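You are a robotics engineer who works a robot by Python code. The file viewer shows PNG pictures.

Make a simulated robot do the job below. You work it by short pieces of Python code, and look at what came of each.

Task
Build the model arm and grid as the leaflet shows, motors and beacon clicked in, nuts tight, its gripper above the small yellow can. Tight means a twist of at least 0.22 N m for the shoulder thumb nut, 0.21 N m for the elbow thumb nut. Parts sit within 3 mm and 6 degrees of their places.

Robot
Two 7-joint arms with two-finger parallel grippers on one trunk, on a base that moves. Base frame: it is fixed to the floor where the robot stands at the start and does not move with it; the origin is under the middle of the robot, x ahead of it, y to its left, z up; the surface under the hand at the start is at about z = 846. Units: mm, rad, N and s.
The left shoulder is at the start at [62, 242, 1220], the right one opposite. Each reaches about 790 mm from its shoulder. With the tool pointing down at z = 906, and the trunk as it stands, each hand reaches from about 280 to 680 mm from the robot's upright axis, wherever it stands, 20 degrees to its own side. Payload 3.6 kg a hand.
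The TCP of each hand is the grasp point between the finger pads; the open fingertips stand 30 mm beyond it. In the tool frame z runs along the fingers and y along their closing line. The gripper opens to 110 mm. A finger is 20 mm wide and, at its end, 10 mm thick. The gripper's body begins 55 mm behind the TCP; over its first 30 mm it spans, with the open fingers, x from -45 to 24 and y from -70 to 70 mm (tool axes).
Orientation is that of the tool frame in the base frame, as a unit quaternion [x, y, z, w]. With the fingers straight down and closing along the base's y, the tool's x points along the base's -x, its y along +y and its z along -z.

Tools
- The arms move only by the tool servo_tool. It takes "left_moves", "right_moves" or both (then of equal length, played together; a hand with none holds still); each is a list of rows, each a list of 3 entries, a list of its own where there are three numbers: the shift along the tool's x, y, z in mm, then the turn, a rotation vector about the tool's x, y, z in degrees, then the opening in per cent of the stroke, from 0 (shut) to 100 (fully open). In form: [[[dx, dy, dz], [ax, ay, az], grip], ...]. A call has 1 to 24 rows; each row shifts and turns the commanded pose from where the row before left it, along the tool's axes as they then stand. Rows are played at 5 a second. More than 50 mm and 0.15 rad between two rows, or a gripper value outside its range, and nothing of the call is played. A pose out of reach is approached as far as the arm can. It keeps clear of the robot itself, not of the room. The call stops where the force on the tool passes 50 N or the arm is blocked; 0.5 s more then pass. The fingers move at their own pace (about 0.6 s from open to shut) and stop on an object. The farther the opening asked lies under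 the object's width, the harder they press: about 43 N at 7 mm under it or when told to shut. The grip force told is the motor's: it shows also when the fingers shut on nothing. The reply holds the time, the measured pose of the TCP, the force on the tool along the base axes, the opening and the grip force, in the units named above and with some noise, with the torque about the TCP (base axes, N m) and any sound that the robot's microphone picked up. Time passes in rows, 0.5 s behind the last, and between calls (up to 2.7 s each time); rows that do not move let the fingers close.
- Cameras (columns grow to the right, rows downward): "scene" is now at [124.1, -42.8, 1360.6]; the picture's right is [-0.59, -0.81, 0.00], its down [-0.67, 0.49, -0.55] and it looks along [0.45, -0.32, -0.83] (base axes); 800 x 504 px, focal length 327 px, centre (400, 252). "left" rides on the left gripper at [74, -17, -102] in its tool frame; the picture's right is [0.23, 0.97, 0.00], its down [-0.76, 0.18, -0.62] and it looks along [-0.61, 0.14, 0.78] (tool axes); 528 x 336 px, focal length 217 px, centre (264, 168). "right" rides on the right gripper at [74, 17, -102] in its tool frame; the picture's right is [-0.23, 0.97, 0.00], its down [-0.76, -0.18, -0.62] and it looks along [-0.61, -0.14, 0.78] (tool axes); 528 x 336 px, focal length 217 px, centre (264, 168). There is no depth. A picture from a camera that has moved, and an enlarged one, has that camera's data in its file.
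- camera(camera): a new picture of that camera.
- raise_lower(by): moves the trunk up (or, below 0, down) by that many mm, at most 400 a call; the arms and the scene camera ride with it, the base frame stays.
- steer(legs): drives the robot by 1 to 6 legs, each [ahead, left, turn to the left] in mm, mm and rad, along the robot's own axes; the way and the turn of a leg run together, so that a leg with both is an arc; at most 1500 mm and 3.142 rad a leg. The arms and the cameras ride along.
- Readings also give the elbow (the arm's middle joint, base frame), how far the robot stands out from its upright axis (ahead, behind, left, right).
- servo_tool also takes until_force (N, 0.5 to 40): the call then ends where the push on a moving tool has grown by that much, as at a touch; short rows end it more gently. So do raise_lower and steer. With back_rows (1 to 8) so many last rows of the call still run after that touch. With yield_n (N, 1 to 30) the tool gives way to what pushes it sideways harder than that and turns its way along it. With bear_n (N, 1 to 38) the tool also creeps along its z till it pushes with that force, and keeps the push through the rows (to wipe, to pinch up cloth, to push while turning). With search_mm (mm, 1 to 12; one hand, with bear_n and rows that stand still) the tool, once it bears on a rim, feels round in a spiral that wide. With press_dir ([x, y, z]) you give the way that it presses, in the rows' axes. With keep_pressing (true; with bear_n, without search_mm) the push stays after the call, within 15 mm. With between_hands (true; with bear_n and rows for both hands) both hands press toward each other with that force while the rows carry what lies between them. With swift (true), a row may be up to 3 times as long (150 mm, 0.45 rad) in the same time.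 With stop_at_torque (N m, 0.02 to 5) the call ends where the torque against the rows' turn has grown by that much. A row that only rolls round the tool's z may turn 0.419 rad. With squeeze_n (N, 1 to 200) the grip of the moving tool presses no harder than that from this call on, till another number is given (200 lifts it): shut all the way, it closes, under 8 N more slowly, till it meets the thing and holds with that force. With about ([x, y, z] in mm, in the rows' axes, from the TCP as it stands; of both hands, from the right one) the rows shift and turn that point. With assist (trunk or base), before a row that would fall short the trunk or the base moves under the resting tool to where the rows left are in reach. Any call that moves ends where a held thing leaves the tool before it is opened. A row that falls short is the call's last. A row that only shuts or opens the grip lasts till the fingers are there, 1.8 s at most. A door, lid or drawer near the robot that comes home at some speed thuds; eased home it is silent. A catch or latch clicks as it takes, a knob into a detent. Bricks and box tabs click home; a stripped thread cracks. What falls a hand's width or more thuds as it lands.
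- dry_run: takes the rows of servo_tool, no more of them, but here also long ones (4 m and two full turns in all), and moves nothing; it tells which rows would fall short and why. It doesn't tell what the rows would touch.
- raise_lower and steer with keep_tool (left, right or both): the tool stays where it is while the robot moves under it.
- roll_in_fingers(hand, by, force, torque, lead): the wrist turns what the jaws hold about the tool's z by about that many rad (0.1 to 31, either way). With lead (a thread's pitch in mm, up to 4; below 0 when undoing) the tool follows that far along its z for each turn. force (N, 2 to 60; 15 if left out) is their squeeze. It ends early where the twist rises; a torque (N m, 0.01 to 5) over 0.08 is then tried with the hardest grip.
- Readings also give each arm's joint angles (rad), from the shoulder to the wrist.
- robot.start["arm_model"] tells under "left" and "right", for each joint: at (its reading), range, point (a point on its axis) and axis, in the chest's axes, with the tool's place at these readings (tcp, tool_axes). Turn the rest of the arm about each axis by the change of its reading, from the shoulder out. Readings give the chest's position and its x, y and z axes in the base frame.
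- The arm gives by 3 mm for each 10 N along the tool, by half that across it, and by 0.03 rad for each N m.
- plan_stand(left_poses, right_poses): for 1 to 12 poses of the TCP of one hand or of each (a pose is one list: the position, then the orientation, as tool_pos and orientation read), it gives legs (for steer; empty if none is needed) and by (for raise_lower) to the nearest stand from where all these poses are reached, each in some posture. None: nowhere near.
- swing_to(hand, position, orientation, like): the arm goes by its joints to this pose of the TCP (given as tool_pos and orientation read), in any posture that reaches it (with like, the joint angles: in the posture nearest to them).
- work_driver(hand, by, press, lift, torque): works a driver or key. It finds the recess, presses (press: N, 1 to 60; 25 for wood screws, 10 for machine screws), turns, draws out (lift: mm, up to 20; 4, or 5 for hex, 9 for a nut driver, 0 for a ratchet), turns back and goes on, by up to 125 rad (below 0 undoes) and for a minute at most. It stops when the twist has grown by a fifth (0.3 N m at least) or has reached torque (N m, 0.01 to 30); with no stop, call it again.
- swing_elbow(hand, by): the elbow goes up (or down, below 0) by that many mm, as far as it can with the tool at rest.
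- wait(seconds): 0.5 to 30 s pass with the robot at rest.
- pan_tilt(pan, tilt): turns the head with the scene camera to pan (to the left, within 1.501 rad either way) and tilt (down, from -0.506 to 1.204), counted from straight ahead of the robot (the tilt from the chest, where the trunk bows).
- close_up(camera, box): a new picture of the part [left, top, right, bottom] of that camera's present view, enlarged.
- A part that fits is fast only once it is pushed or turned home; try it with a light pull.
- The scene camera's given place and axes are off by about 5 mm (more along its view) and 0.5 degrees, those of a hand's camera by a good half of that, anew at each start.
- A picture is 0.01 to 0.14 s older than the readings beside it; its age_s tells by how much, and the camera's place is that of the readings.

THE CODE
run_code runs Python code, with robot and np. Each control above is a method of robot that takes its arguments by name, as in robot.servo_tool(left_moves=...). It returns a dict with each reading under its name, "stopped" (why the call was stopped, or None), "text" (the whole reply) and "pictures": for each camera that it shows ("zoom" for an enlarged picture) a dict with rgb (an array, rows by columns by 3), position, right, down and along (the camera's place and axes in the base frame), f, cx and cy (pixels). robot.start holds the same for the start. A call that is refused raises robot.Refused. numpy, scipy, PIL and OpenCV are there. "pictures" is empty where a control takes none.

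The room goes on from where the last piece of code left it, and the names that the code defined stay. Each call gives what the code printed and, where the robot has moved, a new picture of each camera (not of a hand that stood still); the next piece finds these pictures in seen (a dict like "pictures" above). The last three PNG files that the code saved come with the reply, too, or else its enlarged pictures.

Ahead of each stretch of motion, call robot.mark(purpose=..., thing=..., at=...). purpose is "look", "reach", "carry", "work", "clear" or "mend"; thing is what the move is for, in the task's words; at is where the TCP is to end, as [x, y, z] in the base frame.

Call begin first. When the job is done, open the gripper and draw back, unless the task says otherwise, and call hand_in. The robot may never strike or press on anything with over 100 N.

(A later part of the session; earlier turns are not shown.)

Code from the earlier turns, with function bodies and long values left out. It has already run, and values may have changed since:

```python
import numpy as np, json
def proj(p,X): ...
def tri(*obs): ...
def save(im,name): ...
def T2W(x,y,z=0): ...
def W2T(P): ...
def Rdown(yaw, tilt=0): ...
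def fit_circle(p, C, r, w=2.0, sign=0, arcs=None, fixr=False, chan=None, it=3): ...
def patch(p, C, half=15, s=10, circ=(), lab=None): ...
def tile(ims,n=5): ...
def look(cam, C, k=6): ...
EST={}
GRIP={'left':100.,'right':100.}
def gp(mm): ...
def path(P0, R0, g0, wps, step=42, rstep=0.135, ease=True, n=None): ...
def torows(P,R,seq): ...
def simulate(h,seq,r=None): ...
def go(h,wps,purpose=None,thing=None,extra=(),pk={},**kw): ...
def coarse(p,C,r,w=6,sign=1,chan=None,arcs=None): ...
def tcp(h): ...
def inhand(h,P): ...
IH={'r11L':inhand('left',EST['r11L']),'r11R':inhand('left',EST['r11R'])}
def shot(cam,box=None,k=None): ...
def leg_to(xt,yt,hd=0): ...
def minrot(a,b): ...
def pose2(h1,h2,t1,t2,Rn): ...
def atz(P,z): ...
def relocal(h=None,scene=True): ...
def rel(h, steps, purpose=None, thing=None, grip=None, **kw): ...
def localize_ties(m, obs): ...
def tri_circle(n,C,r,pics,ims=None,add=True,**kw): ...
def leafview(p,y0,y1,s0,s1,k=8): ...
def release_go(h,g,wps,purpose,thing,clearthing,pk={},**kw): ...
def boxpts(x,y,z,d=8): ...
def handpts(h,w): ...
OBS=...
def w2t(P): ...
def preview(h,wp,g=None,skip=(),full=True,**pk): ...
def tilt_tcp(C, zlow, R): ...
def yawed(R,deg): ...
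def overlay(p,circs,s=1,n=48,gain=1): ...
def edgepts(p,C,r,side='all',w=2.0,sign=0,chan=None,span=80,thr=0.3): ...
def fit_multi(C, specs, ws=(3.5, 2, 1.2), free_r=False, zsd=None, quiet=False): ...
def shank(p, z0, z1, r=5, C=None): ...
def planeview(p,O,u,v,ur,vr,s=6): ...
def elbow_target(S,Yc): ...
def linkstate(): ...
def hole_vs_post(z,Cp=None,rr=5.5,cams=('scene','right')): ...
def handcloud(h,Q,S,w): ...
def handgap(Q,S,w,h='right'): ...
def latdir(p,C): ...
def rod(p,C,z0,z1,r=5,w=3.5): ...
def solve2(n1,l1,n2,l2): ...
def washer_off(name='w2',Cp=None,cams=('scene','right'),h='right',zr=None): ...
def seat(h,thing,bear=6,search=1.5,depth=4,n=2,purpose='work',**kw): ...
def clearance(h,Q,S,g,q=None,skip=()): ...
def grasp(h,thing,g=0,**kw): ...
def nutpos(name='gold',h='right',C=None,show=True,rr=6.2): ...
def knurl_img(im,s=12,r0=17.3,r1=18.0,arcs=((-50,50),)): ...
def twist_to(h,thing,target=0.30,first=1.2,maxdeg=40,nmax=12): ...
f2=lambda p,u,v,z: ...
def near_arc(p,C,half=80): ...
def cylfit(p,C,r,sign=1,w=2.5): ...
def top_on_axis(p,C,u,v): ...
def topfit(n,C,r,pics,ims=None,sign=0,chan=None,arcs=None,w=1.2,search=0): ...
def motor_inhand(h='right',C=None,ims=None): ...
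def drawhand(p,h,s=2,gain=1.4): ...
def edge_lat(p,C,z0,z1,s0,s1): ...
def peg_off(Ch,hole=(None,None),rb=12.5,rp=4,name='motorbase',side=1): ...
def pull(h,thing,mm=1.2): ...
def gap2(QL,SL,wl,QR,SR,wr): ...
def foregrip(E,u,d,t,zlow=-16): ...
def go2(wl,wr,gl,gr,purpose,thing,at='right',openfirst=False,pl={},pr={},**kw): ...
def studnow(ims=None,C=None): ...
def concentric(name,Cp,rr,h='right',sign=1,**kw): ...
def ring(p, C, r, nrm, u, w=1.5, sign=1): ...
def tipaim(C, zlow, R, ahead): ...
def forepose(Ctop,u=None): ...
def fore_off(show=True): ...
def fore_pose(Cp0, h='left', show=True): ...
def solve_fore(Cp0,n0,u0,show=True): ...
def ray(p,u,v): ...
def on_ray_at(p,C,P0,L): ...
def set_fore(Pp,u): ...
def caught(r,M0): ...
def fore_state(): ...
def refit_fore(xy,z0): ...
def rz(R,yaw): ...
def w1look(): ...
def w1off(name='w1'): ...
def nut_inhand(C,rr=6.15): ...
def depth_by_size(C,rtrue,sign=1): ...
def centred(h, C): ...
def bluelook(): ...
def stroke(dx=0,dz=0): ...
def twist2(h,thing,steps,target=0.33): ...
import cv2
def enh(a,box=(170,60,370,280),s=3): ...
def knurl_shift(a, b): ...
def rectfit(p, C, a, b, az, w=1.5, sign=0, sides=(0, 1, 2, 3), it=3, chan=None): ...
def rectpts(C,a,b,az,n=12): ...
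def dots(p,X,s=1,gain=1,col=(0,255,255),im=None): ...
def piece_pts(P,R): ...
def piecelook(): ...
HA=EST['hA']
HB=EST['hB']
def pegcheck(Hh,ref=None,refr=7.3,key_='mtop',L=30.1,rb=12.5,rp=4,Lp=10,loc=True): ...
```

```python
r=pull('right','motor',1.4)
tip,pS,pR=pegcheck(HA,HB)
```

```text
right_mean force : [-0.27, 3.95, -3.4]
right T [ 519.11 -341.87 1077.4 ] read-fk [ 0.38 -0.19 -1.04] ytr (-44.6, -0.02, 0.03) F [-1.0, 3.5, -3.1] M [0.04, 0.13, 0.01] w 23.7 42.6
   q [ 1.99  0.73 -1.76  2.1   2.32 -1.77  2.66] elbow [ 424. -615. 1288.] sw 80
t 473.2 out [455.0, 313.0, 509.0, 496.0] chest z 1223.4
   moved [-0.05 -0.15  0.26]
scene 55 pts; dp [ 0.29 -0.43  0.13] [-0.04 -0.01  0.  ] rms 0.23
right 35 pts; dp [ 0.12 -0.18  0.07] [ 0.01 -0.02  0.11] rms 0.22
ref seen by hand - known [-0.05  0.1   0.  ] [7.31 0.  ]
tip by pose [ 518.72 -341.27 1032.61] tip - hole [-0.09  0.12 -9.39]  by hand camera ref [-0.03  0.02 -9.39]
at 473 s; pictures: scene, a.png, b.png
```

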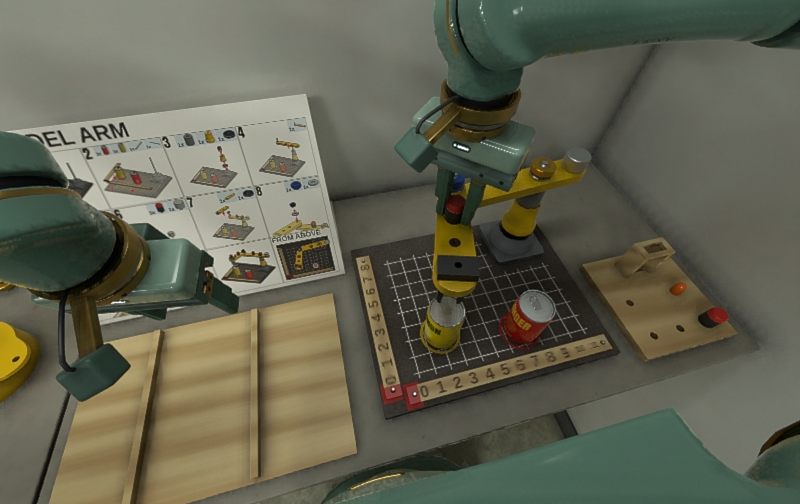

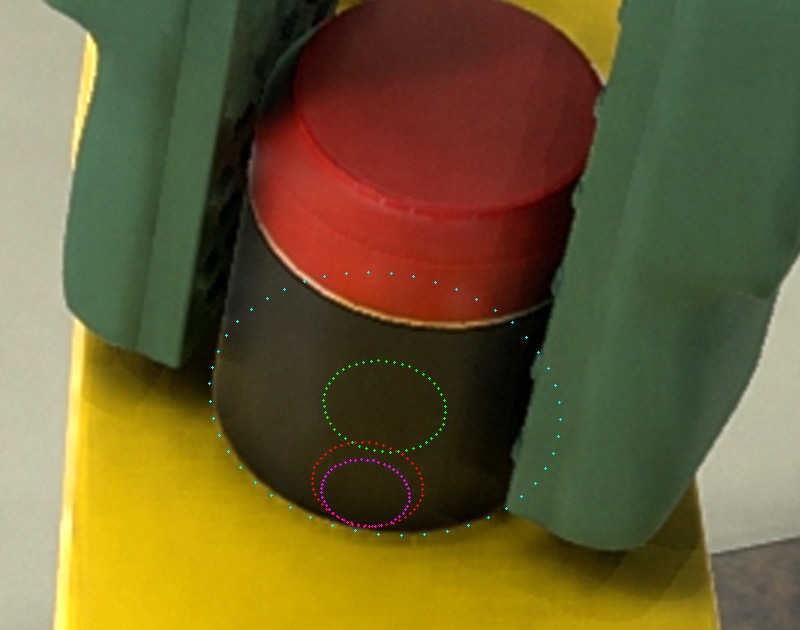

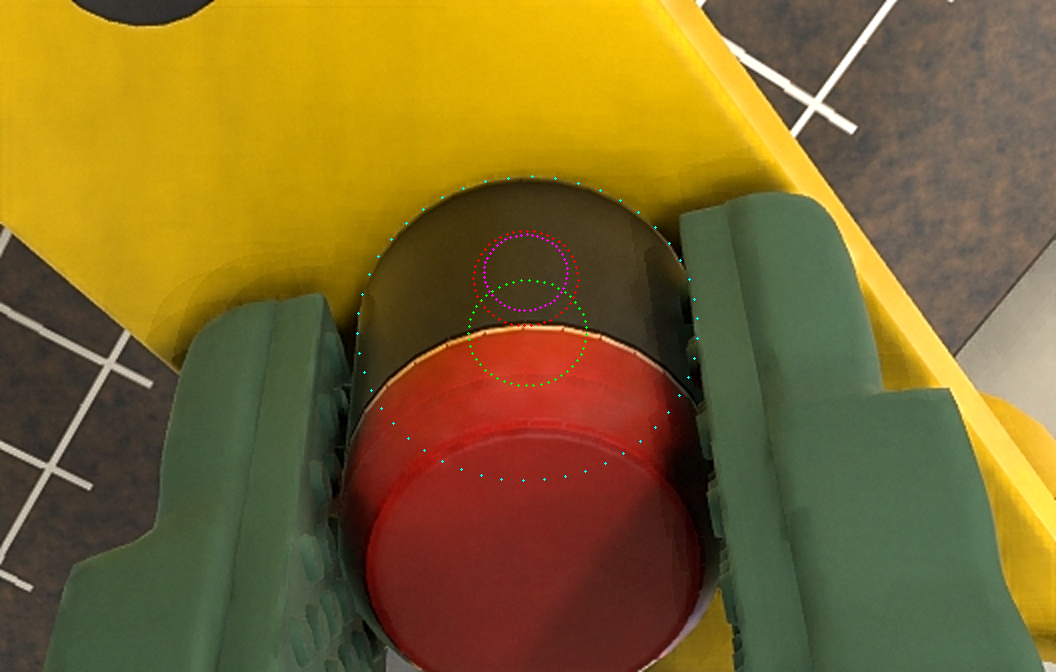

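```python
OBS.pop('m2',None);a=W2T(HA);OBS['motorA']=(a[0],a[1],12.5,1072.3,1042)
BC=T2W(414.8,-740.3,880);Rb=Rdown(-40,0)
P,R=tcp('right')
wp=[(P+[0,0,42],R,gp(38),16),(T2W(500,-420,1112),None,gp(36),50),(T2W(450,-600,1040),None,gp(32),70),(T2W(416,-732,962),Rb,gp(30),35),(atz(BC,924),Rb,gp(29),0)]
preview('right',wp,g=gp(37))
S=Rb;Q=atz(BC,890);print(clearance('right',Q,S,gp(29),simulate('right',path(P,R,gp(37),wp+[(Q,S,gp(29),0)]))[-1][0],('beacon',)))
seq=path(P,R,gp(37),wp);ok='every row' in robot.dry_run(right_moves=torows(P,R,seq))['text']
```

```text
[ 519. -342. 1099.] [ 2.04  0.73 -1.75  2.09  2.39 -1.8   2.66] 0.0 [ 419. -613. 1304.] 6 ('finger', 'motorA')
[ 513. -368. 1117.] [ 2.1   0.82 -1.75  2.12  2.46 -1.85  2.63] 0.0 [ 399. -634. 1309.] 15 ('finger', 'motorA')
[ 503. -407. 1112.] [ 2.1   0.96 -1.76  2.18  2.45 -1.89  2.58] 0.0 [ 371. -664. 1298.] 27 ('finger', 'motorA')
[ 493. -444. 1102.] [ 2.09  1.09 -1.78  2.22  2.43 -1.92  2.51] 0.0 [ 340. -690. 1282.] 56 ('finger', 'motorU')
[ 483. -481. 1088.] [ 2.06  1.23 -1.79  2.26  2.39 -1.95  2.43] 0.0 [ 307. -710. 1264.] 46 ('elbow', 'right wall')
[ 473. -517. 1073.] [ 2.04  1.36 -1.79  2.27  2.35 -1.97  2.33] 0.0 [ 272. -725. 1247.] 31 ('elbow', 'right wall')
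[ 463. -553. 1059.] [ 2.01  1.48 -1.8   2.26  2.3  -1.98  2.21] 0.0 [ 237. -734. 1233.] 22 ('elbow', 'right wall')
[ 453. -588. 1043.] [ 1.98  1.59 -1.82  2.23  2.24 -1.96  2.07] 0.0 [ 206. -738. 1221.] 18 ('elbow', 'right wall')
[ 444. -623. 1025.] [ 1.96  1.68 -1.85  2.19  2.17 -1.93  1.9 ] 0.0 [ 178. -739. 1212.] 17 ('elbow', 'right wall')
[ 435. -658. 1006.] [ 1.95  1.75 -1.89  2.12  2.1  -1.87  1.72] 0.0 [ 157. -737. 1206.] 19 ('elbow', 'right wall')
[ 426. -691.  986.] [ 1.95  1.8  -1.93  2.04  2.03 -1.81  1.54] 0.0 [ 141. -735. 1200.] 21 ('elbow', 'right wall')
[ 418. -724.  964.] [ 1.95  1.83 -2.    1.95  1.97 -1.73  1.37] 0.0 [ 132. -734. 1196.] 18 ('finger', 'stand4')
[ 415. -737.  938.] [ 1.95  1.83 -2.08  1.89  1.91 -1.62  1.27] 0.0 [ 134. -734. 1194.] 13 ('body', 'right wall')
[ 415. -740.  924.] [ 1.95  1.81 -2.12  1.86  1.88 -1.55  1.24] 0.0 [ 137. -734. 1194.] 10 ('body', 'right wall')
14 every row is in reach
(np.float64(10.151446545777276), 'body', 'right wall')
at 473 s; pictures: scene
```

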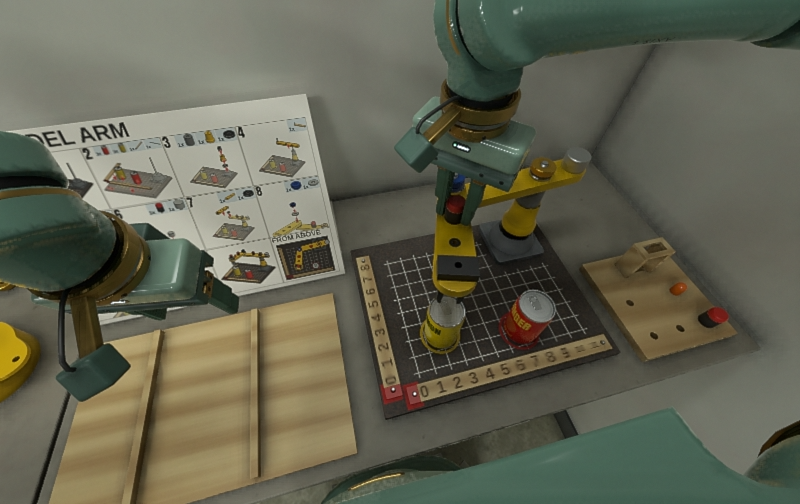

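```python
M3=T2W(355,-751.3,886.6)
for n,C,z,g in(('beacon',BC,890,29),('m3',M3,891,37)):
  for yaw in(10,0,-10,-20,-60,-70,-80,-90):
    S=Rdown(yaw,0);Q=atz(C,z);w=wp[:3]+[(atz(C,962),S,gp(g),30),(Q,S,gp(g),0)]
    s=simulate('right',path(P,R,gp(37),w));c=clearance('right',Q,S,gp(g),s[-1][0],(n,))
    c2=clearance('right',Q,S,gp(g),None,(n,))
    print(n,yaw,round(c[0]),c[1:],round(c2[0]),c2[1:],s[-1][0].round(2),round(max(x[1] for x in s),1))
```

```text
beacon 10 20 ('body', 'right wall') 20 ('body', 'right wall') [ 2.01  1.78 -2.29  1.81  1.81 -1.42  0.32] 0.0
beacon 0 21 ('elbow', 'right wall') 23 ('body', 'right wall') [ 1.99  1.78 -2.28  1.81  1.81 -1.41  0.49] 0.0
beacon -10 16 ('body', 'right wall') 16 ('body', 'right wall') [ 1.98  1.77 -2.27  1.81  1.81 -1.41  0.66] 0.0
beacon -20 12 ('body', 'right wall') 12 ('body', 'right wall') [ 1.96  1.77 -2.25  1.81  1.81 -1.4   0.84] 0.0
beacon -60 13 ('finger', 'stand4') 13 ('finger', 'stand4') [ 1.92  1.76 -2.22  1.81  1.81 -1.38  1.53] 0.0
beacon -70 13 ('finger', 'stand4') 13 ('finger', 'stand4') [ 1.9   1.76 -2.21  1.81  1.81 -1.38  1.71] 0.0
beacon -80 12 ('finger', 'stand4') 12 ('finger', 'stand4') [ 1.89  1.76 -2.2   1.81  1.81 -1.38  1.88] 0.0
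beacon -90 12 ('finger', 'stand4') 12 ('finger', 'stand4') [ 1.88  1.76 -2.19  1.81  1.81 -1.37  2.05] 0.0
m3 10 9 ('body', 'right wall') 9 ('body', 'right wall') [ 2.21  2.09 -2.31  1.91  1.75 -1.69  0.28] 0.0
m3 0 12 ('body', 'right wall') 12 ('body', 'right wall') [ 2.18  2.08 -2.3   1.91  1.76 -1.66  0.45] 0.0
m3 -10 5 ('body', 'right wall') 5 ('body', 'right wall') [ 2.16  2.07 -2.29  1.91  1.76 -1.64  0.62] 0.0
m3 -20 1 ('body', 'right wall') 1 ('body', 'right wall') [ 2.14  2.06 -2.28  1.91  1.76 -1.63  0.79] 0.0
m3 -60 8 ('body', 'right wall') 8 ('body', 'right wall') [ 2.07  2.03 -2.25  1.91  1.76 -1.57  1.48] 0.0
m3 -70 15 ('body', 'right wall') 15 ('body', 'right wall') [ 2.05  2.02 -2.24  1.91  1.76 -1.56  1.65] 0.0
m3 -80 20 ('finger', 'beacon') 20 ('finger', 'beacon') [ 2.03  2.02 -2.23  1.91  1.76 -1.54  1.82] 0.0
m3 -90 19 ('finger', 'beacon') 19 ('finger', 'beacon') [ 2.01  2.01 -2.22  1.91  1.76 -1.53  2.  ] 0.0
at 473 s; pictures: none, as the robot has not moved
```

```python
Rb=Rdown(0,0)
wp=[(P+[0,0,42],R,gp(38),16),(T2W(500,-420,1112),Rdown(-36,0),gp(36),50),(T2W(450,-600,1040),Rdown(-12,0),gp(32),70),(T2W(416,-732,962),Rb,gp(30),35),(atz(BC,924),Rb,gp(29),0)]
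preview('right',wp,g=gp(37))
seq=path(P,R,gp(37),wp);ok='every row' in robot.dry_run(right_moves=torows(P,R,seq))['text']
if ok: r=release_go('right',gp(37),wp,'reach','beacon','motor')
```

```text
[ 519. -342. 1099.] [ 2.04  0.73 -1.75  2.09  2.39 -1.8   2.66] 0.0 [ 419. -613. 1304.] 6 ('finger', 'motorA')
[ 513. -368. 1117.] [ 2.09  0.82 -1.74  2.12  2.46 -1.86  2.59] 0.0 [ 400. -634. 1308.] 15 ('finger', 'motorA')
[ 503. -407. 1112.] [ 2.08  0.96 -1.74  2.18  2.46 -1.91  2.47] 0.0 [ 372. -665. 1294.] 27 ('finger', 'motorA')
[ 493. -444. 1102.] [ 2.05  1.1  -1.73  2.22  2.44 -1.95  2.33] 0.0 [ 341. -690. 1276.] 60 ('finger', 'motorU')
[ 483. -481. 1088.] [ 2.    1.23 -1.72  2.26  2.4  -1.98  2.16] 0.0 [ 308. -710. 1258.] 46 ('elbow', 'right wall')
[ 473. -517. 1073.] [ 1.96  1.36 -1.71  2.27  2.35 -2.    1.97] 0.0 [ 273. -725. 1243.] 31 ('elbow', 'right wall')
[ 463. -553. 1059.] [ 1.92  1.48 -1.71  2.26  2.3  -1.99  1.75] 0.0 [ 238. -734. 1231.] 22 ('elbow', 'right wall')
[ 453. -588. 1043.] [ 1.88  1.59 -1.72  2.23  2.24 -1.96  1.52] 0.0 [ 206. -738. 1222.] 18 ('elbow', 'right wall')
[ 444. -623. 1025.] [ 1.86  1.68 -1.75  2.19  2.17 -1.91  1.3 ] 0.0 [ 179. -739. 1216.] 17 ('elbow', 'right wall')
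[ 435. -658. 1006.] [ 1.85  1.74 -1.8   2.12  2.1  -1.85  1.08] 0.0 [ 157. -738. 1211.] 18 ('elbow', 'right wall')
[ 426. -691.  986.] [ 1.84  1.79 -1.85  2.04  2.03 -1.77  0.87] 0.0 [ 142. -736. 1207.] 20 ('elbow', 'right wall')
[ 418. -724.  964.] [ 1.85  1.82 -1.92  1.95  1.97 -1.69  0.66] 0.0 [ 133. -734. 1204.] 22 ('elbow', 'right wall')
[ 415. -737.  938.] [ 1.84  1.81 -2.    1.89  1.91 -1.58  0.56] 0.0 [ 136. -735. 1202.] 21 ('elbow', 'right wall')
[ 415. -740.  924.] [ 1.84  1.8  -2.04  1.86  1.88 -1.51  0.53] 0.0 [ 139. -735. 1202.] 16 ('finger', 'beacon')
14 every row is in reach
right T [ 415.55 -739.59  925.86] read-fk [ 1.77 -1.   -0.66] ytr (-0.28, 0.36, -0.26) F [-0.7, 0.4, -0.3] M [0.01, -0.02, -0.03] w 29.3 0.1
   q [ 1.85  1.81 -2.04  1.87  1.88 -1.53  0.55] elbow [ 138. -739. 1197.] sw 80
t 478.0 out [388.0, 313.0, 509.0, 622.0] chest z 1221.9
   off aim [0.75 0.71 1.86] [-0.31 -0.32 -0.28]
at 478 s; pictures: scene, right
```

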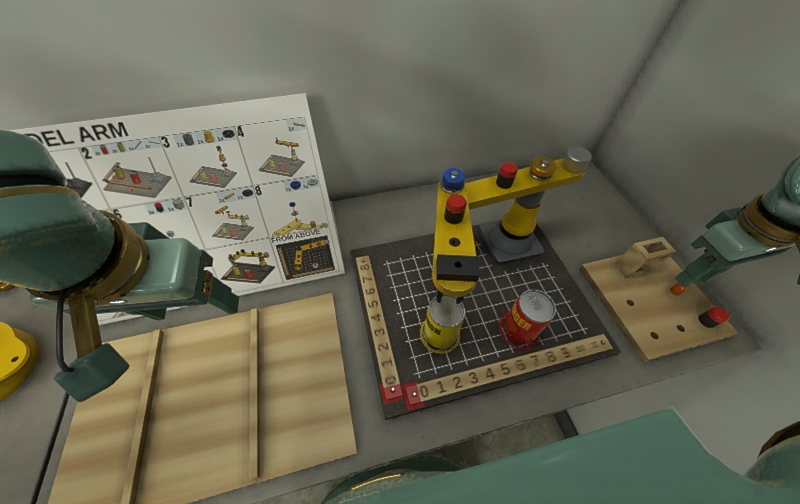

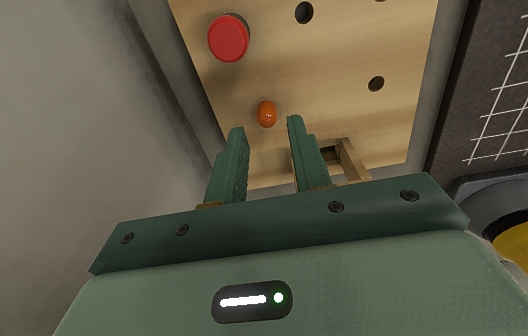

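```python
relocal()
pR=look('right',BC-[0,0,10],6);pS=look('scene',BC-[0,0,10],6)
def crop(p,C,s,half,gain=1.5,im=None):
    if im is None: im=cv2.resize(np.clip(p['rgb'].astype(np.float32)*gain,0,255).astype(np.uint8),None,fx=s,fy=s,interpolation=cv2.INTER_CUBIC)
    u,v=(proj(p,C)*s).astype(int);im=cv2.copyMakeBorder(im,half,half,half,half,cv2.BORDER_CONSTANT)
    return im[v:v+2*half,u:u+2*half]
save(np.hstack([crop(pR,BC-[0,0,10],3,330),crop(pS,BC-[0,0,10],6,330)]),'a.png')
```

```text
scene 55 pts; dp [ 0.25 -0.37  0.15] [-0.04 -0.01  0.  ] rms 0.23
at 478 s; pictures: a.png
```

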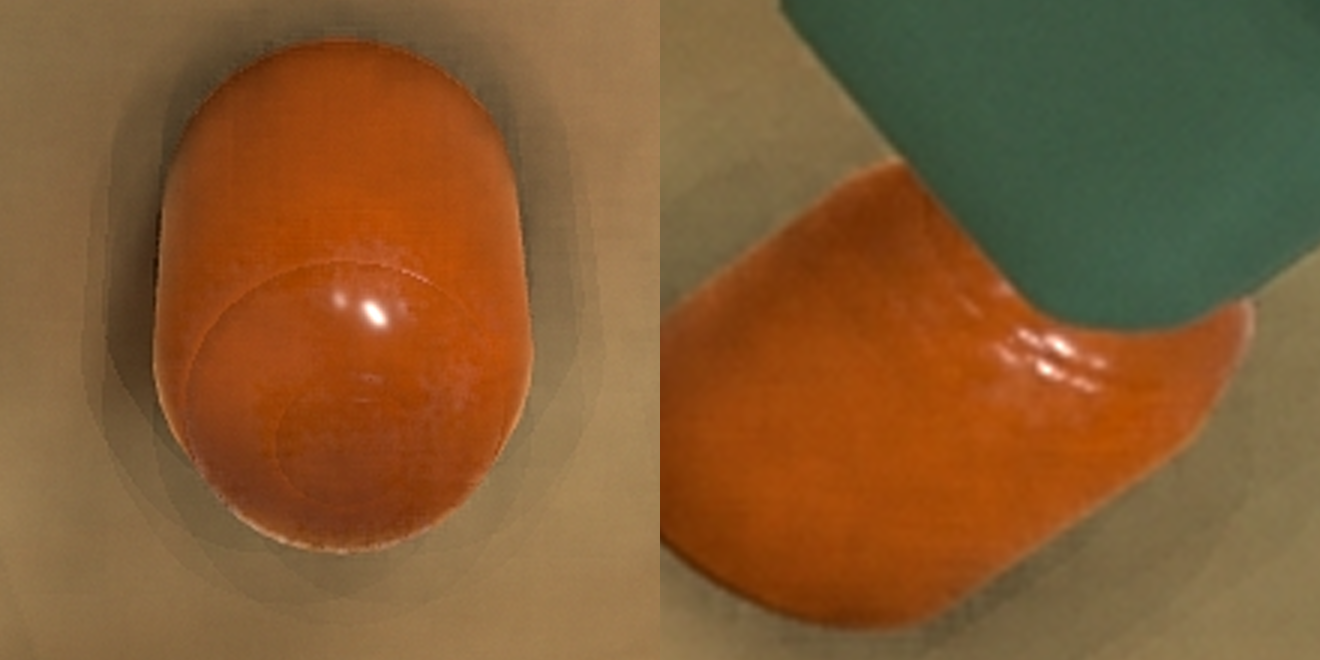

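```python
def frontarc(p,C,r,span=70,w=2.0,chan=(1,-1.5,0.0),sign=-1,fixr=False):
    d=p['position']-C;a=np.degrees(np.arctan2(d[1],d[0]))
    return fit_circle(p,C,r,w,sign=sign,chan=chan,arcs=[(a-span,a+span)],fixr=fixr)
B0=atz(BC,856.5);o=[];ims=[]
pR=look('right',B0+[0,0,6],6);pS=look('scene',B0+[0,0,6],6)
for p in(pR,pS):
    f=frontarc(p,B0,8.0,80);print(p['cam'],W2T(f[0]),np.round(f[1:],2));f=frontarc(p,f[0],8.0,80,w=1,fixr=True);print('  r 8',W2T(f[0]),f[2]);o.append((p,*proj(p,f[0])));ims.append(patch(p,f[0],16,15,[(f[0],8.0)]))
X,res=tri(*o);print(W2T(X),res,'in hand',inhand('right',X));save(tile(ims),'a.png');BB=X
```

```text
right [ 415.26 -739.85  856.5 ] [8.46 0.03]
  r 8 [ 414.75 -739.72  856.5 ] 0.059360961956652414
scene [ 414.53 -739.21  856.5 ] [8.29 0.03]
  r 8 [ 414.4  -738.89  856.5 ] 0.0488566281461118
[ 414.82 -739.75  855.8 ] [np.float64(0.21089779169254508), np.float64(0.2108977916922302)] in hand [ 1.17  0.16 70.06]
at 478 s; pictures: a.png
```

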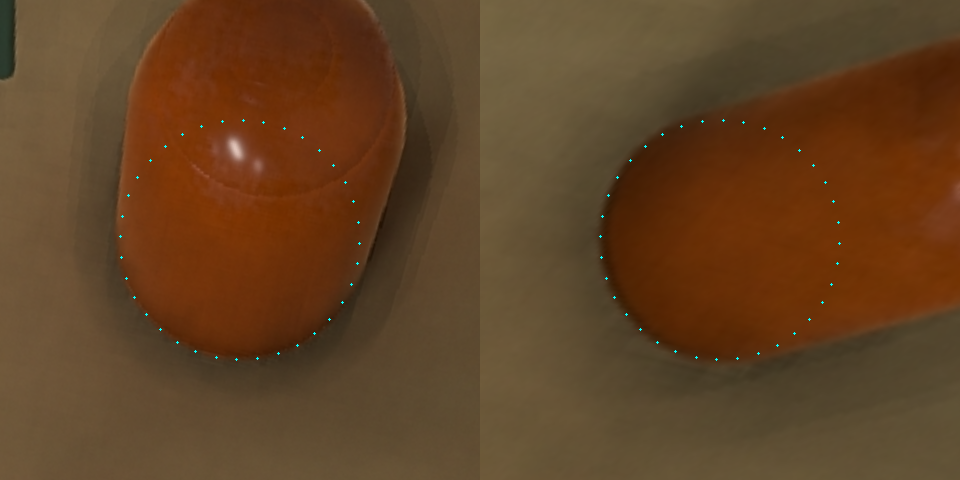

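```python
r=go('right',[(atz(BB,890.6),Rb,gp(26),0)],'reach','beacon',pk=dict(step=20))
pR=look('right',B0+[0,0,6],6);f=frontarc(pR,atz(BB,856.3),8.0,70,fixr=True);print(W2T(f[0]),f[1:],'in hand',inhand('right',f[0]));save(patch(pR,f[0],16,15,[(f[0],8.0)]),'a.png')
```

```text
right T [ 416.48 -740.12  889.98] read-fk [ 0.22 -1.38 -1.59] ytr (0.27, -0.11, 0.34) F [-0.3, -0.1, 0.3] M [-0.01, -0.02, -0.05] w 26.2 0.1
   q [ 1.81  1.75 -2.12  1.81  1.83 -1.36  0.47] elbow [ 157. -738. 1199.] sw 74
t 478.8 out [388.0, 313.0, 509.0, 624.0] chest z 1221.9
   off aim [ 1.66 -0.37 -0.62] [0.35 0.06 0.27]
[ 413.87 -739.41  856.3 ] (8.0, 0.029199294181353252) in hand [ 2.55  0.52 33.68]
at 479 s; pictures: scene, right, a.png
```

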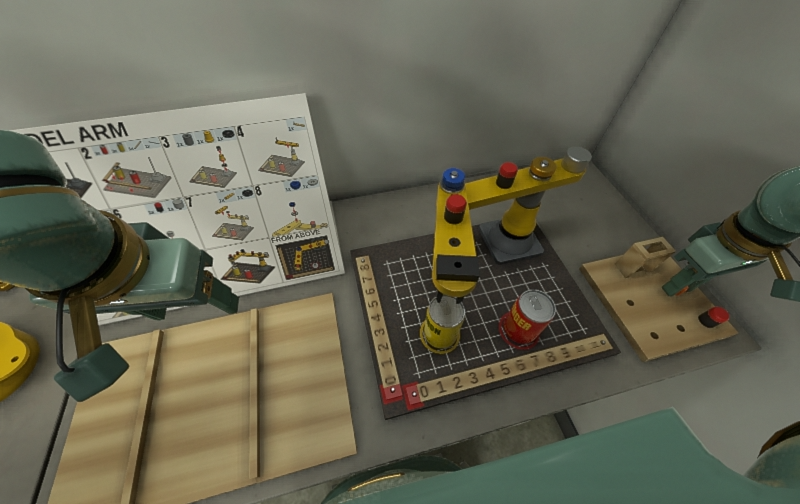

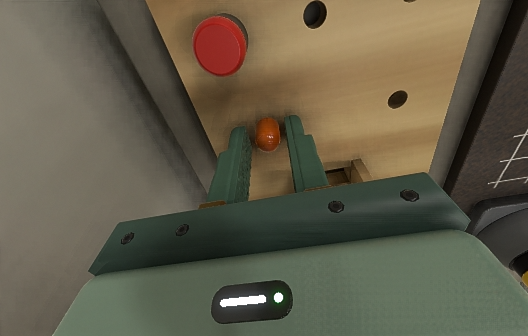

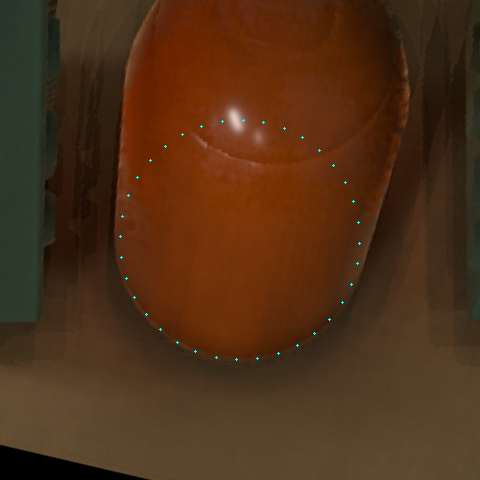

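```python
r=grasp('right','beacon')
pR=look('right',B0+[0,0,6],6);f=frontarc(pR,f[0],8.0,55,fixr=True);print(W2T(f[0]),f[1:],'in hand',inhand('right',f[0]),'centred',centred('right',f[0]));IH['bbase']=inhand('right',f[0])
ims=[patch(pR,f[0],16,15,[(f[0],8.0)])];zb0=robot.close_up(camera='right',box=[224,100,312,156])['pictures']['zoom']['rgb']
assert 13<r['right_gripper_width']<18
r=rel('right',[(0,0,3),(0,0,5),(0,0,6),(0,0,6)],'carry','beacon',until_force=10)
zb1=robot.close_up(camera='right',box=[224,100,312,156])['pictures']['zoom']['rgb']
P,R=tcp('right');Cb=P+R@IH['bbase'];pS=look('scene',Cb,6)
save(np.vstack([zb0,zb1]),'a.png');save(crop(pS,Cb,4,400),'b.png')
```

```text
right_mean force : [0.0, 0.34, -0.14]
right T [ 416.87 -739.96  891.04] read-fk [ 1.   -0.37 -0.82] ytr (0.33, -0.13, 0.33) F [-0.2, 0.3, 0.9] M [0.0, -0.01, 0.0] w 15.3 43.5
   q [ 1.81  1.75 -2.12  1.81  1.83 -1.37  0.47] elbow [ 157. -738. 1199.] sw 74
t 479.3 out [388.0, 313.0, 509.0, 624.0] chest z 1221.9
[ 414.78 -739.89  856.3 ] (8.0, 0.024956456501350033) in hand [ 2.01 -0.11 34.75] centred [ 2.54  0.   33.74]
right T [ 415.03 -740.06  909.47] read-fk [ 0.94 -1.05 -0.86] ytr (0.25, -0.11, 0.37) F [0.2, 0.6, 0.1] M [0.03, 0.0, -0.01] w 15.3 42.5
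   q [ 1.81  1.78 -2.06  1.84  1.87 -1.45  0.5 ] elbow [ 147. -736. 1200.] sw 77
t 480.7 out [388.0, 313.0, 509.0, 624.0] chest z 1221.9
   moved [-1.84 -0.1  18.42]
at 481 s; pictures: scene, right, a.png, b.png
```

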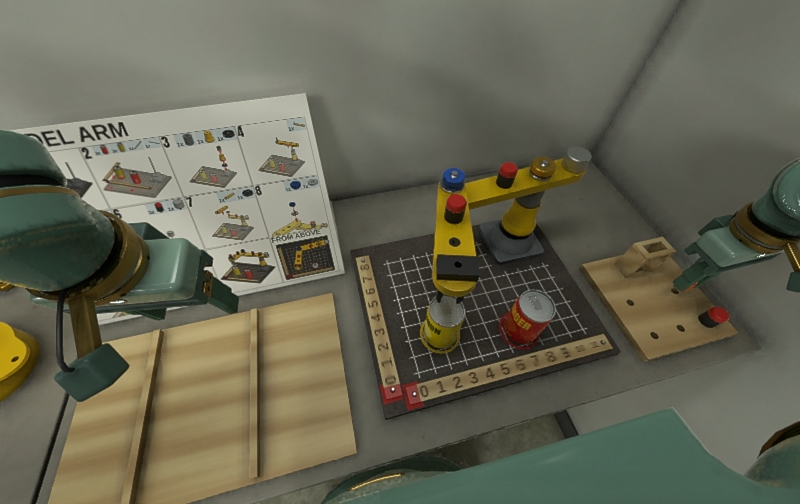

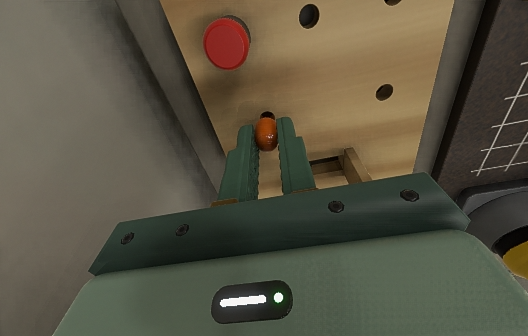

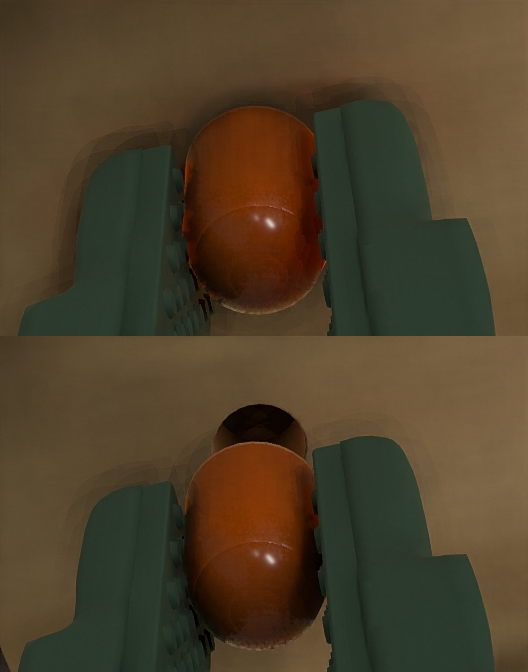

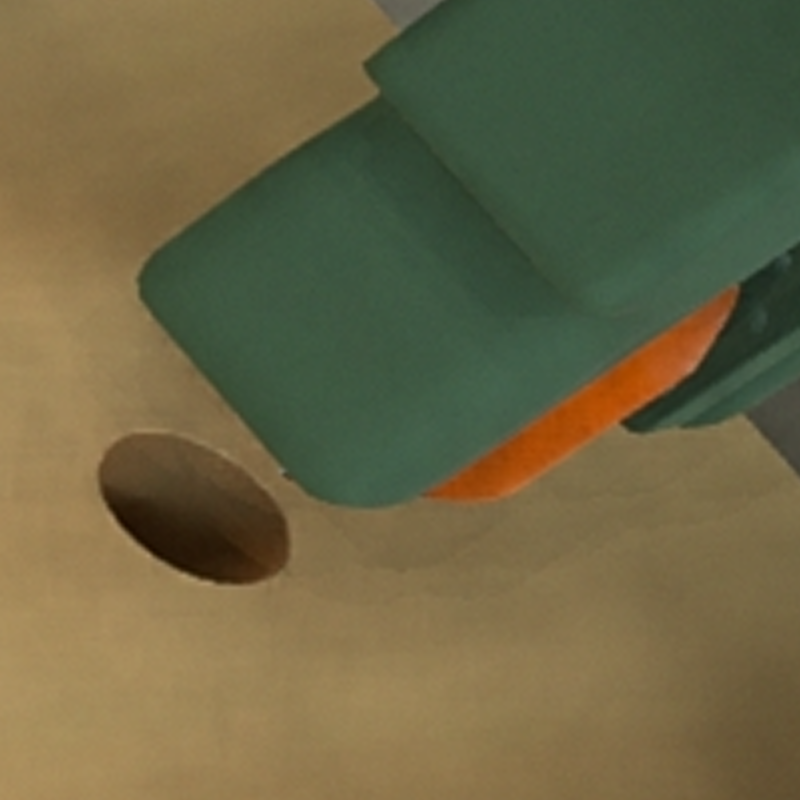

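```python
IH['bbase']=np.array([2.3,0,34.2]);Rp=Rdown(-35,0);OBS.pop('beacon',None)
Q=HB+[0,0,3.5]-Rp@(IH['bbase']+[0,0,10]);print(W2T(Q))
wp=[(T2W(417,-728,965),None,None,35),(T2W(448,-580,1055),Rdown(-15,0),None,70),(Q+T2W(-16,-55,19),Rp,None,45),(Q+T2W(-1,-3,8),None,None,6),(Q,Rp,None,0)]
preview('right',wp)
seq=path(P,R,GRIP['right'],wp);ok='every row' in robot.dry_run(right_moves=torows(P,R,seq))['text']
if ok: r=go('right',wp,'carry','beacon')
```

```text
[ 482.63 -330.68 1089.7 ]
[ 416. -736.  930.] [ 1.82  1.8  -2.    1.88  1.91 -1.54  0.54] 0.0 [ 138. -735. 1202.] 21 ('elbow', 'right wall')
[ 419. -720.  965.] [ 1.84  1.82 -1.9   1.95  1.99 -1.7   0.67] 0.0 [ 134. -734. 1203.] 22 ('elbow', 'right wall')
[ 425. -689.  988.] [ 1.83  1.8  -1.83  2.05  2.05 -1.79  0.88] 0.0 [ 141. -735. 1206.] 21 ('elbow', 'right wall')
[ 432. -657. 1008.] [ 1.83  1.75 -1.77  2.13  2.11 -1.86  1.09] 0.0 [ 154. -737. 1210.] 19 ('elbow', 'right wall')
[ 439. -624. 1028.] [ 1.83  1.69 -1.71  2.2   2.19 -1.93  1.31] 0.0 [ 173. -738. 1214.] 18 ('elbow', 'right wall')
[ 445. -590. 1045.] [ 1.84  1.62 -1.66  2.26  2.26 -1.99  1.54] 0.0 [ 197. -738. 1219.] 18 ('elbow', 'right wall')
[ 450. -554. 1060.] [ 1.86  1.52 -1.63  2.3   2.33 -2.02  1.76] 0.0 [ 226. -735. 1226.] 21 ('elbow', 'right wall')
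[ 454. -517. 1072.] [ 1.89  1.41 -1.61  2.33  2.38 -2.04  1.98] 0.0 [ 258. -729. 1234.] 27 ('elbow', 'right wall')
[ 458. -480. 1083.] [ 1.92  1.29 -1.61  2.35  2.42 -2.03  2.18] 0.0 [ 294. -717. 1245.] 39 ('elbow', 'right wall')
[ 461. -442. 1093.] [ 1.95  1.15 -1.62  2.35  2.45 -2.    2.37] 0.0 [ 329. -699. 1258.] 57 ('elbow', 'right wall')
[ 465. -405. 1102.] [ 1.99  1.01 -1.63  2.32  2.47 -1.96  2.53] 0.0 [ 363. -675. 1274.] 50 ('finger', 'fore7')
[ 472. -367. 1104.] [ 1.99  0.87 -1.63  2.28  2.45 -1.92  2.63] 0.0 [ 395. -646. 1285.] 27 ('finger', 'motorA')
[ 480. -339. 1099.] [ 1.97  0.77 -1.63  2.23  2.42 -1.89  2.66] 0.0 [ 417. -622. 1287.] 13 ('finger', 'motorA')
[ 483. -331. 1090.] [ 1.95  0.74 -1.64  2.22  2.38 -1.87  2.67] 0.0 [ 424. -614. 1282.] 13 ('finger', 'motorA')
14 every row is in reach
right T [ 483.24 -329.93 1086.29] read-fk [ 1.89 -1.16 -1.02] ytr (-35.26, 0.19, -0.02) F [0.8, 1.1, -0.7] M [0.02, 0.0, -0.04] w 15.3 43.0
   q [ 1.97  0.73 -1.69  2.22  2.35 -1.81  2.65] elbow [ 424. -612. 1290.] sw 82
t 483.9 out [420.0, 313.0, 508.0, 492.0] chest z 1225.9
   off aim [ 0.61  0.75 -3.41] [-0.14 -0.12 -0.26]
at 484 s; pictures: scene, right
```

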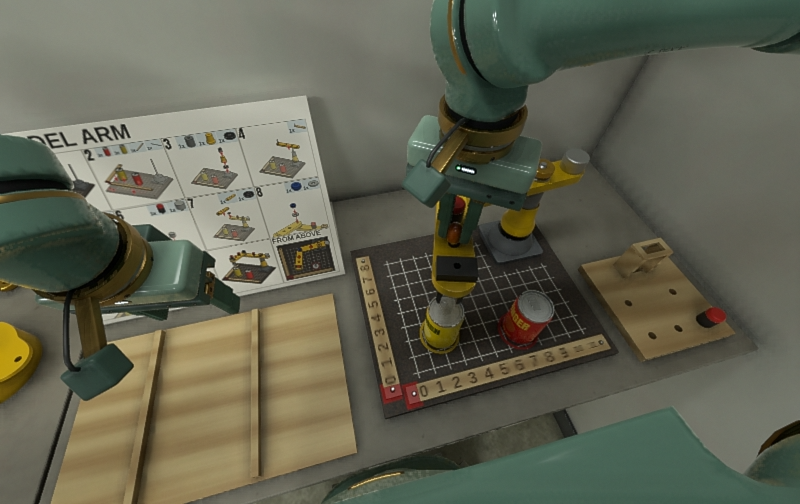

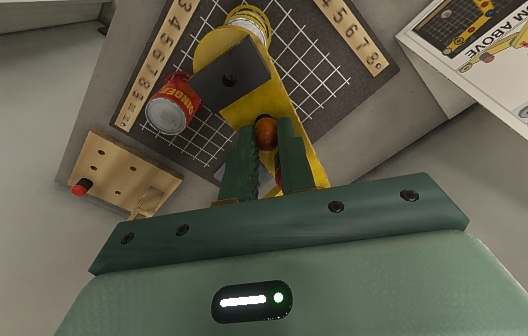

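```python
HH=EST['hhead']
tip,pS,pR=pegcheck(HB,HH,4.35,'bbase',0,8,3,10)
```

```text
scene 56 pts; dp [ 0.16 -0.54  0.22] [-0.04 -0.01  0.  ] rms 0.23
right 36 pts; dp [ 0.21 -0.38 -0.58] [ 0.07 -0.01  0.01] rms 0.22
ref seen by hand - known [-0.44 -0.12  0.  ] [4.52 0.04]
tip by pose [ 481.05 -327.95 1042.22] tip - hole [0.31 1.41 0.22]  by hand camera ref [0.75 1.52 0.22]
at 484 s; pictures: a.png, b.png
```

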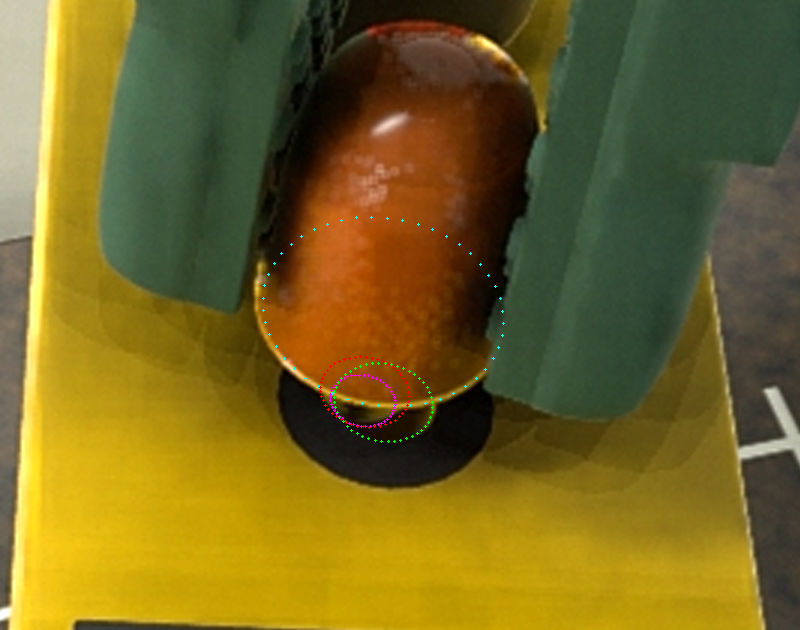

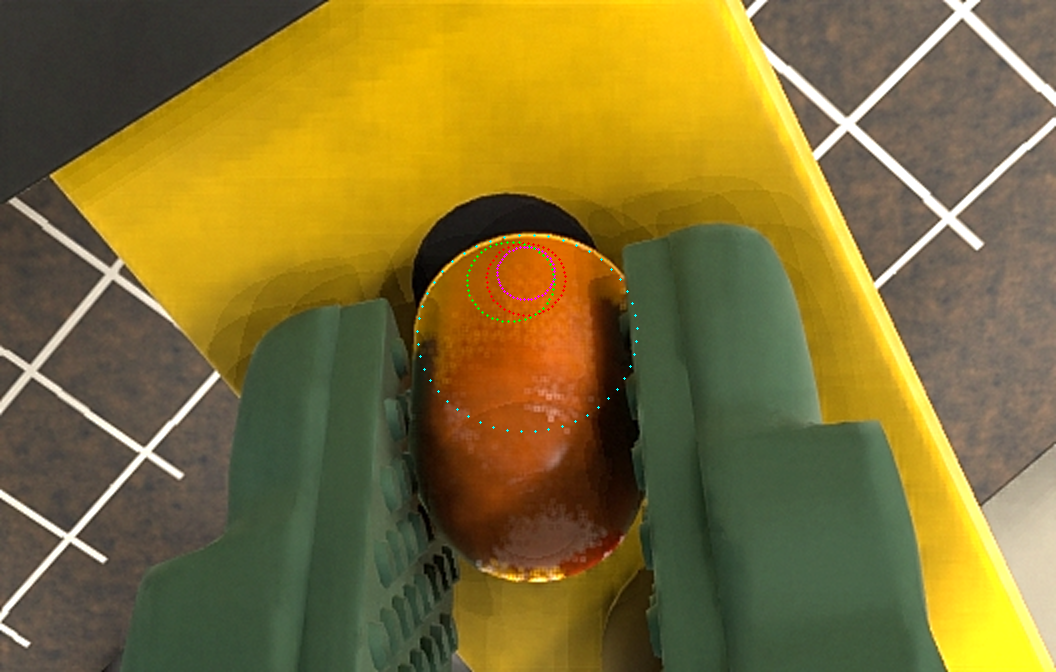

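```python
IH['bbase']=np.array([1.9,0,34.2])
r=rel('right',[(-0.3,-0.7,0.2),(-0.15,-0.4,0),(0,0,0)],'carry','beacon')
tip,pS,pR=pegcheck(HB,HH,4.35,'bbase',0,8.4,3,10)
```

```text
right T [ 482.88 -331.85 1087.24] read-fk [ 1.08  0.23 -1.26] ytr (-35.26, 0.19, -0.01) F [0.4, -0.5, -1.3] M [-0.01, 0.01, 0.02] w 15.3 43.2
   q [ 1.97  0.73 -1.69  2.22  2.35 -1.82  2.65] elbow [ 423. -616. 1292.] sw 82
t 484.7 out [419.0, 313.0, 509.0, 494.0] chest z 1225.9
   moved [ 0.02 -2.63  0.82]
scene 56 pts; dp [ 0.31 -0.45  0.15] [-0.04 -0.01  0.01] rms 0.23
right 36 pts; dp [ 0.33  0.04 -0.38] [0.01 0.02 0.02] rms 0.21
ref seen by hand - known [-0.29  0.17  0.  ] [4.52 0.05]
tip by pose [ 481.59 -330.41 1043.35] tip - hole [ 0.85 -1.05  1.35]  by hand camera ref [ 1.14 -1.22  1.35]
at 485 s; pictures: scene, a.png, b.png
```

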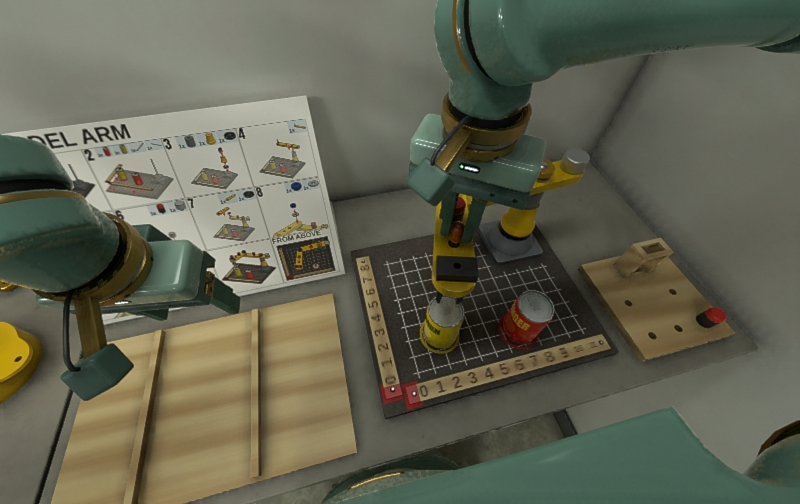

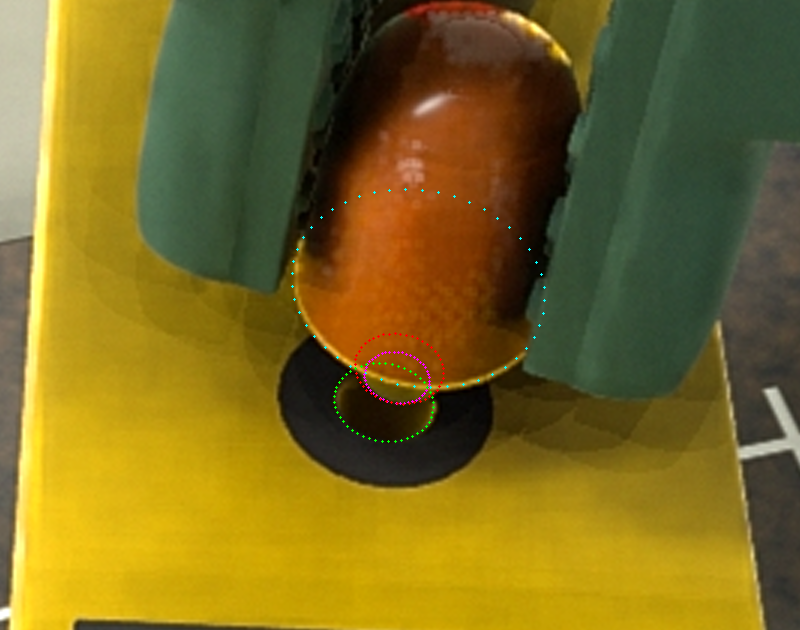

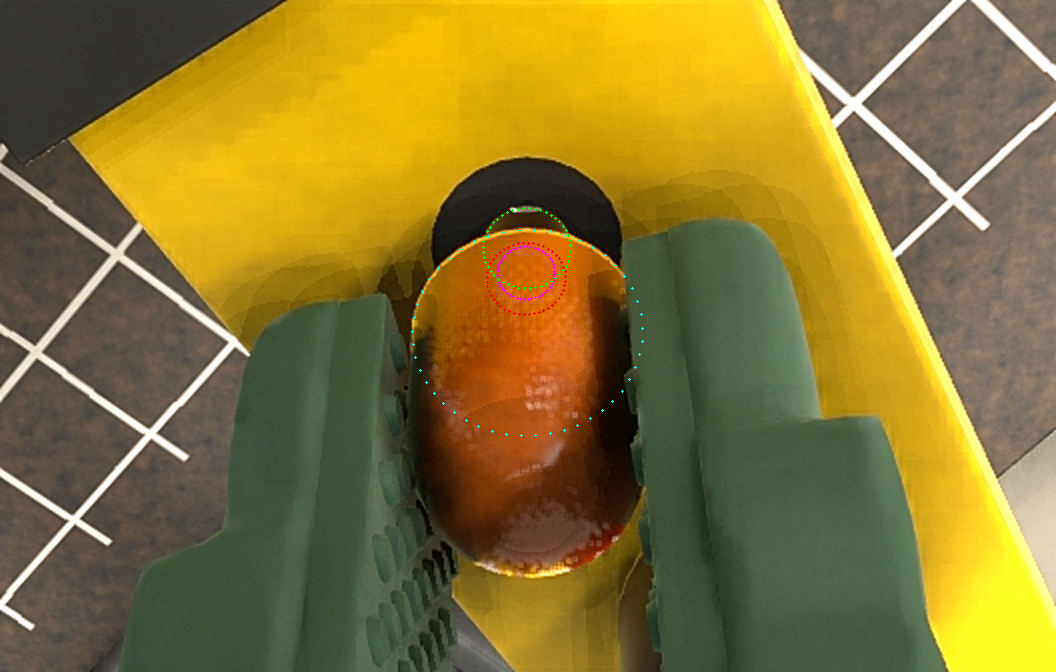

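```python
r=rel('right',[(-0.45,0.55,-0.1),(-0.3,0.4,-0.1),(0,0,0)],'carry','beacon')
tip,pS,pR=pegcheck(HB,HH,4.35,'bbase',0,8.4,3,10)
```

```text
right T [ 482.39 -331.46 1087.64] read-fk [ 1.81 -0.4  -1.18] ytr (-35.19, 0.16, 0.01) F [-0.3, -0.1, -0.1] M [0.02, 0.01, 0.01] w 15.3 42.7
   q [ 1.97  0.73 -1.69  2.22  2.35 -1.81  2.65] elbow [ 423. -616. 1292.] sw 82
t 485.5 out [419.0, 313.0, 509.0, 494.0] chest z 1225.9
   moved [-0.62 -0.02  0.09]
scene 56 pts; dp [ 0.26 -0.38  0.04] [-0.04 -0.01  0.  ] rms 0.23
right 36 pts; dp [ 0.32  0.11 -0.34] [-0.01 -0.    0.06] rms 0.22
ref seen by hand - known [-0.25  0.05  0.  ] [4.53 0.05]
tip by pose [ 481.12 -330.11 1043.78] tip - hole [ 0.38 -0.75  1.78]  by hand camera ref [ 0.63 -0.8   1.78]
at 486 s; pictures: scene, a.png, b.png
```

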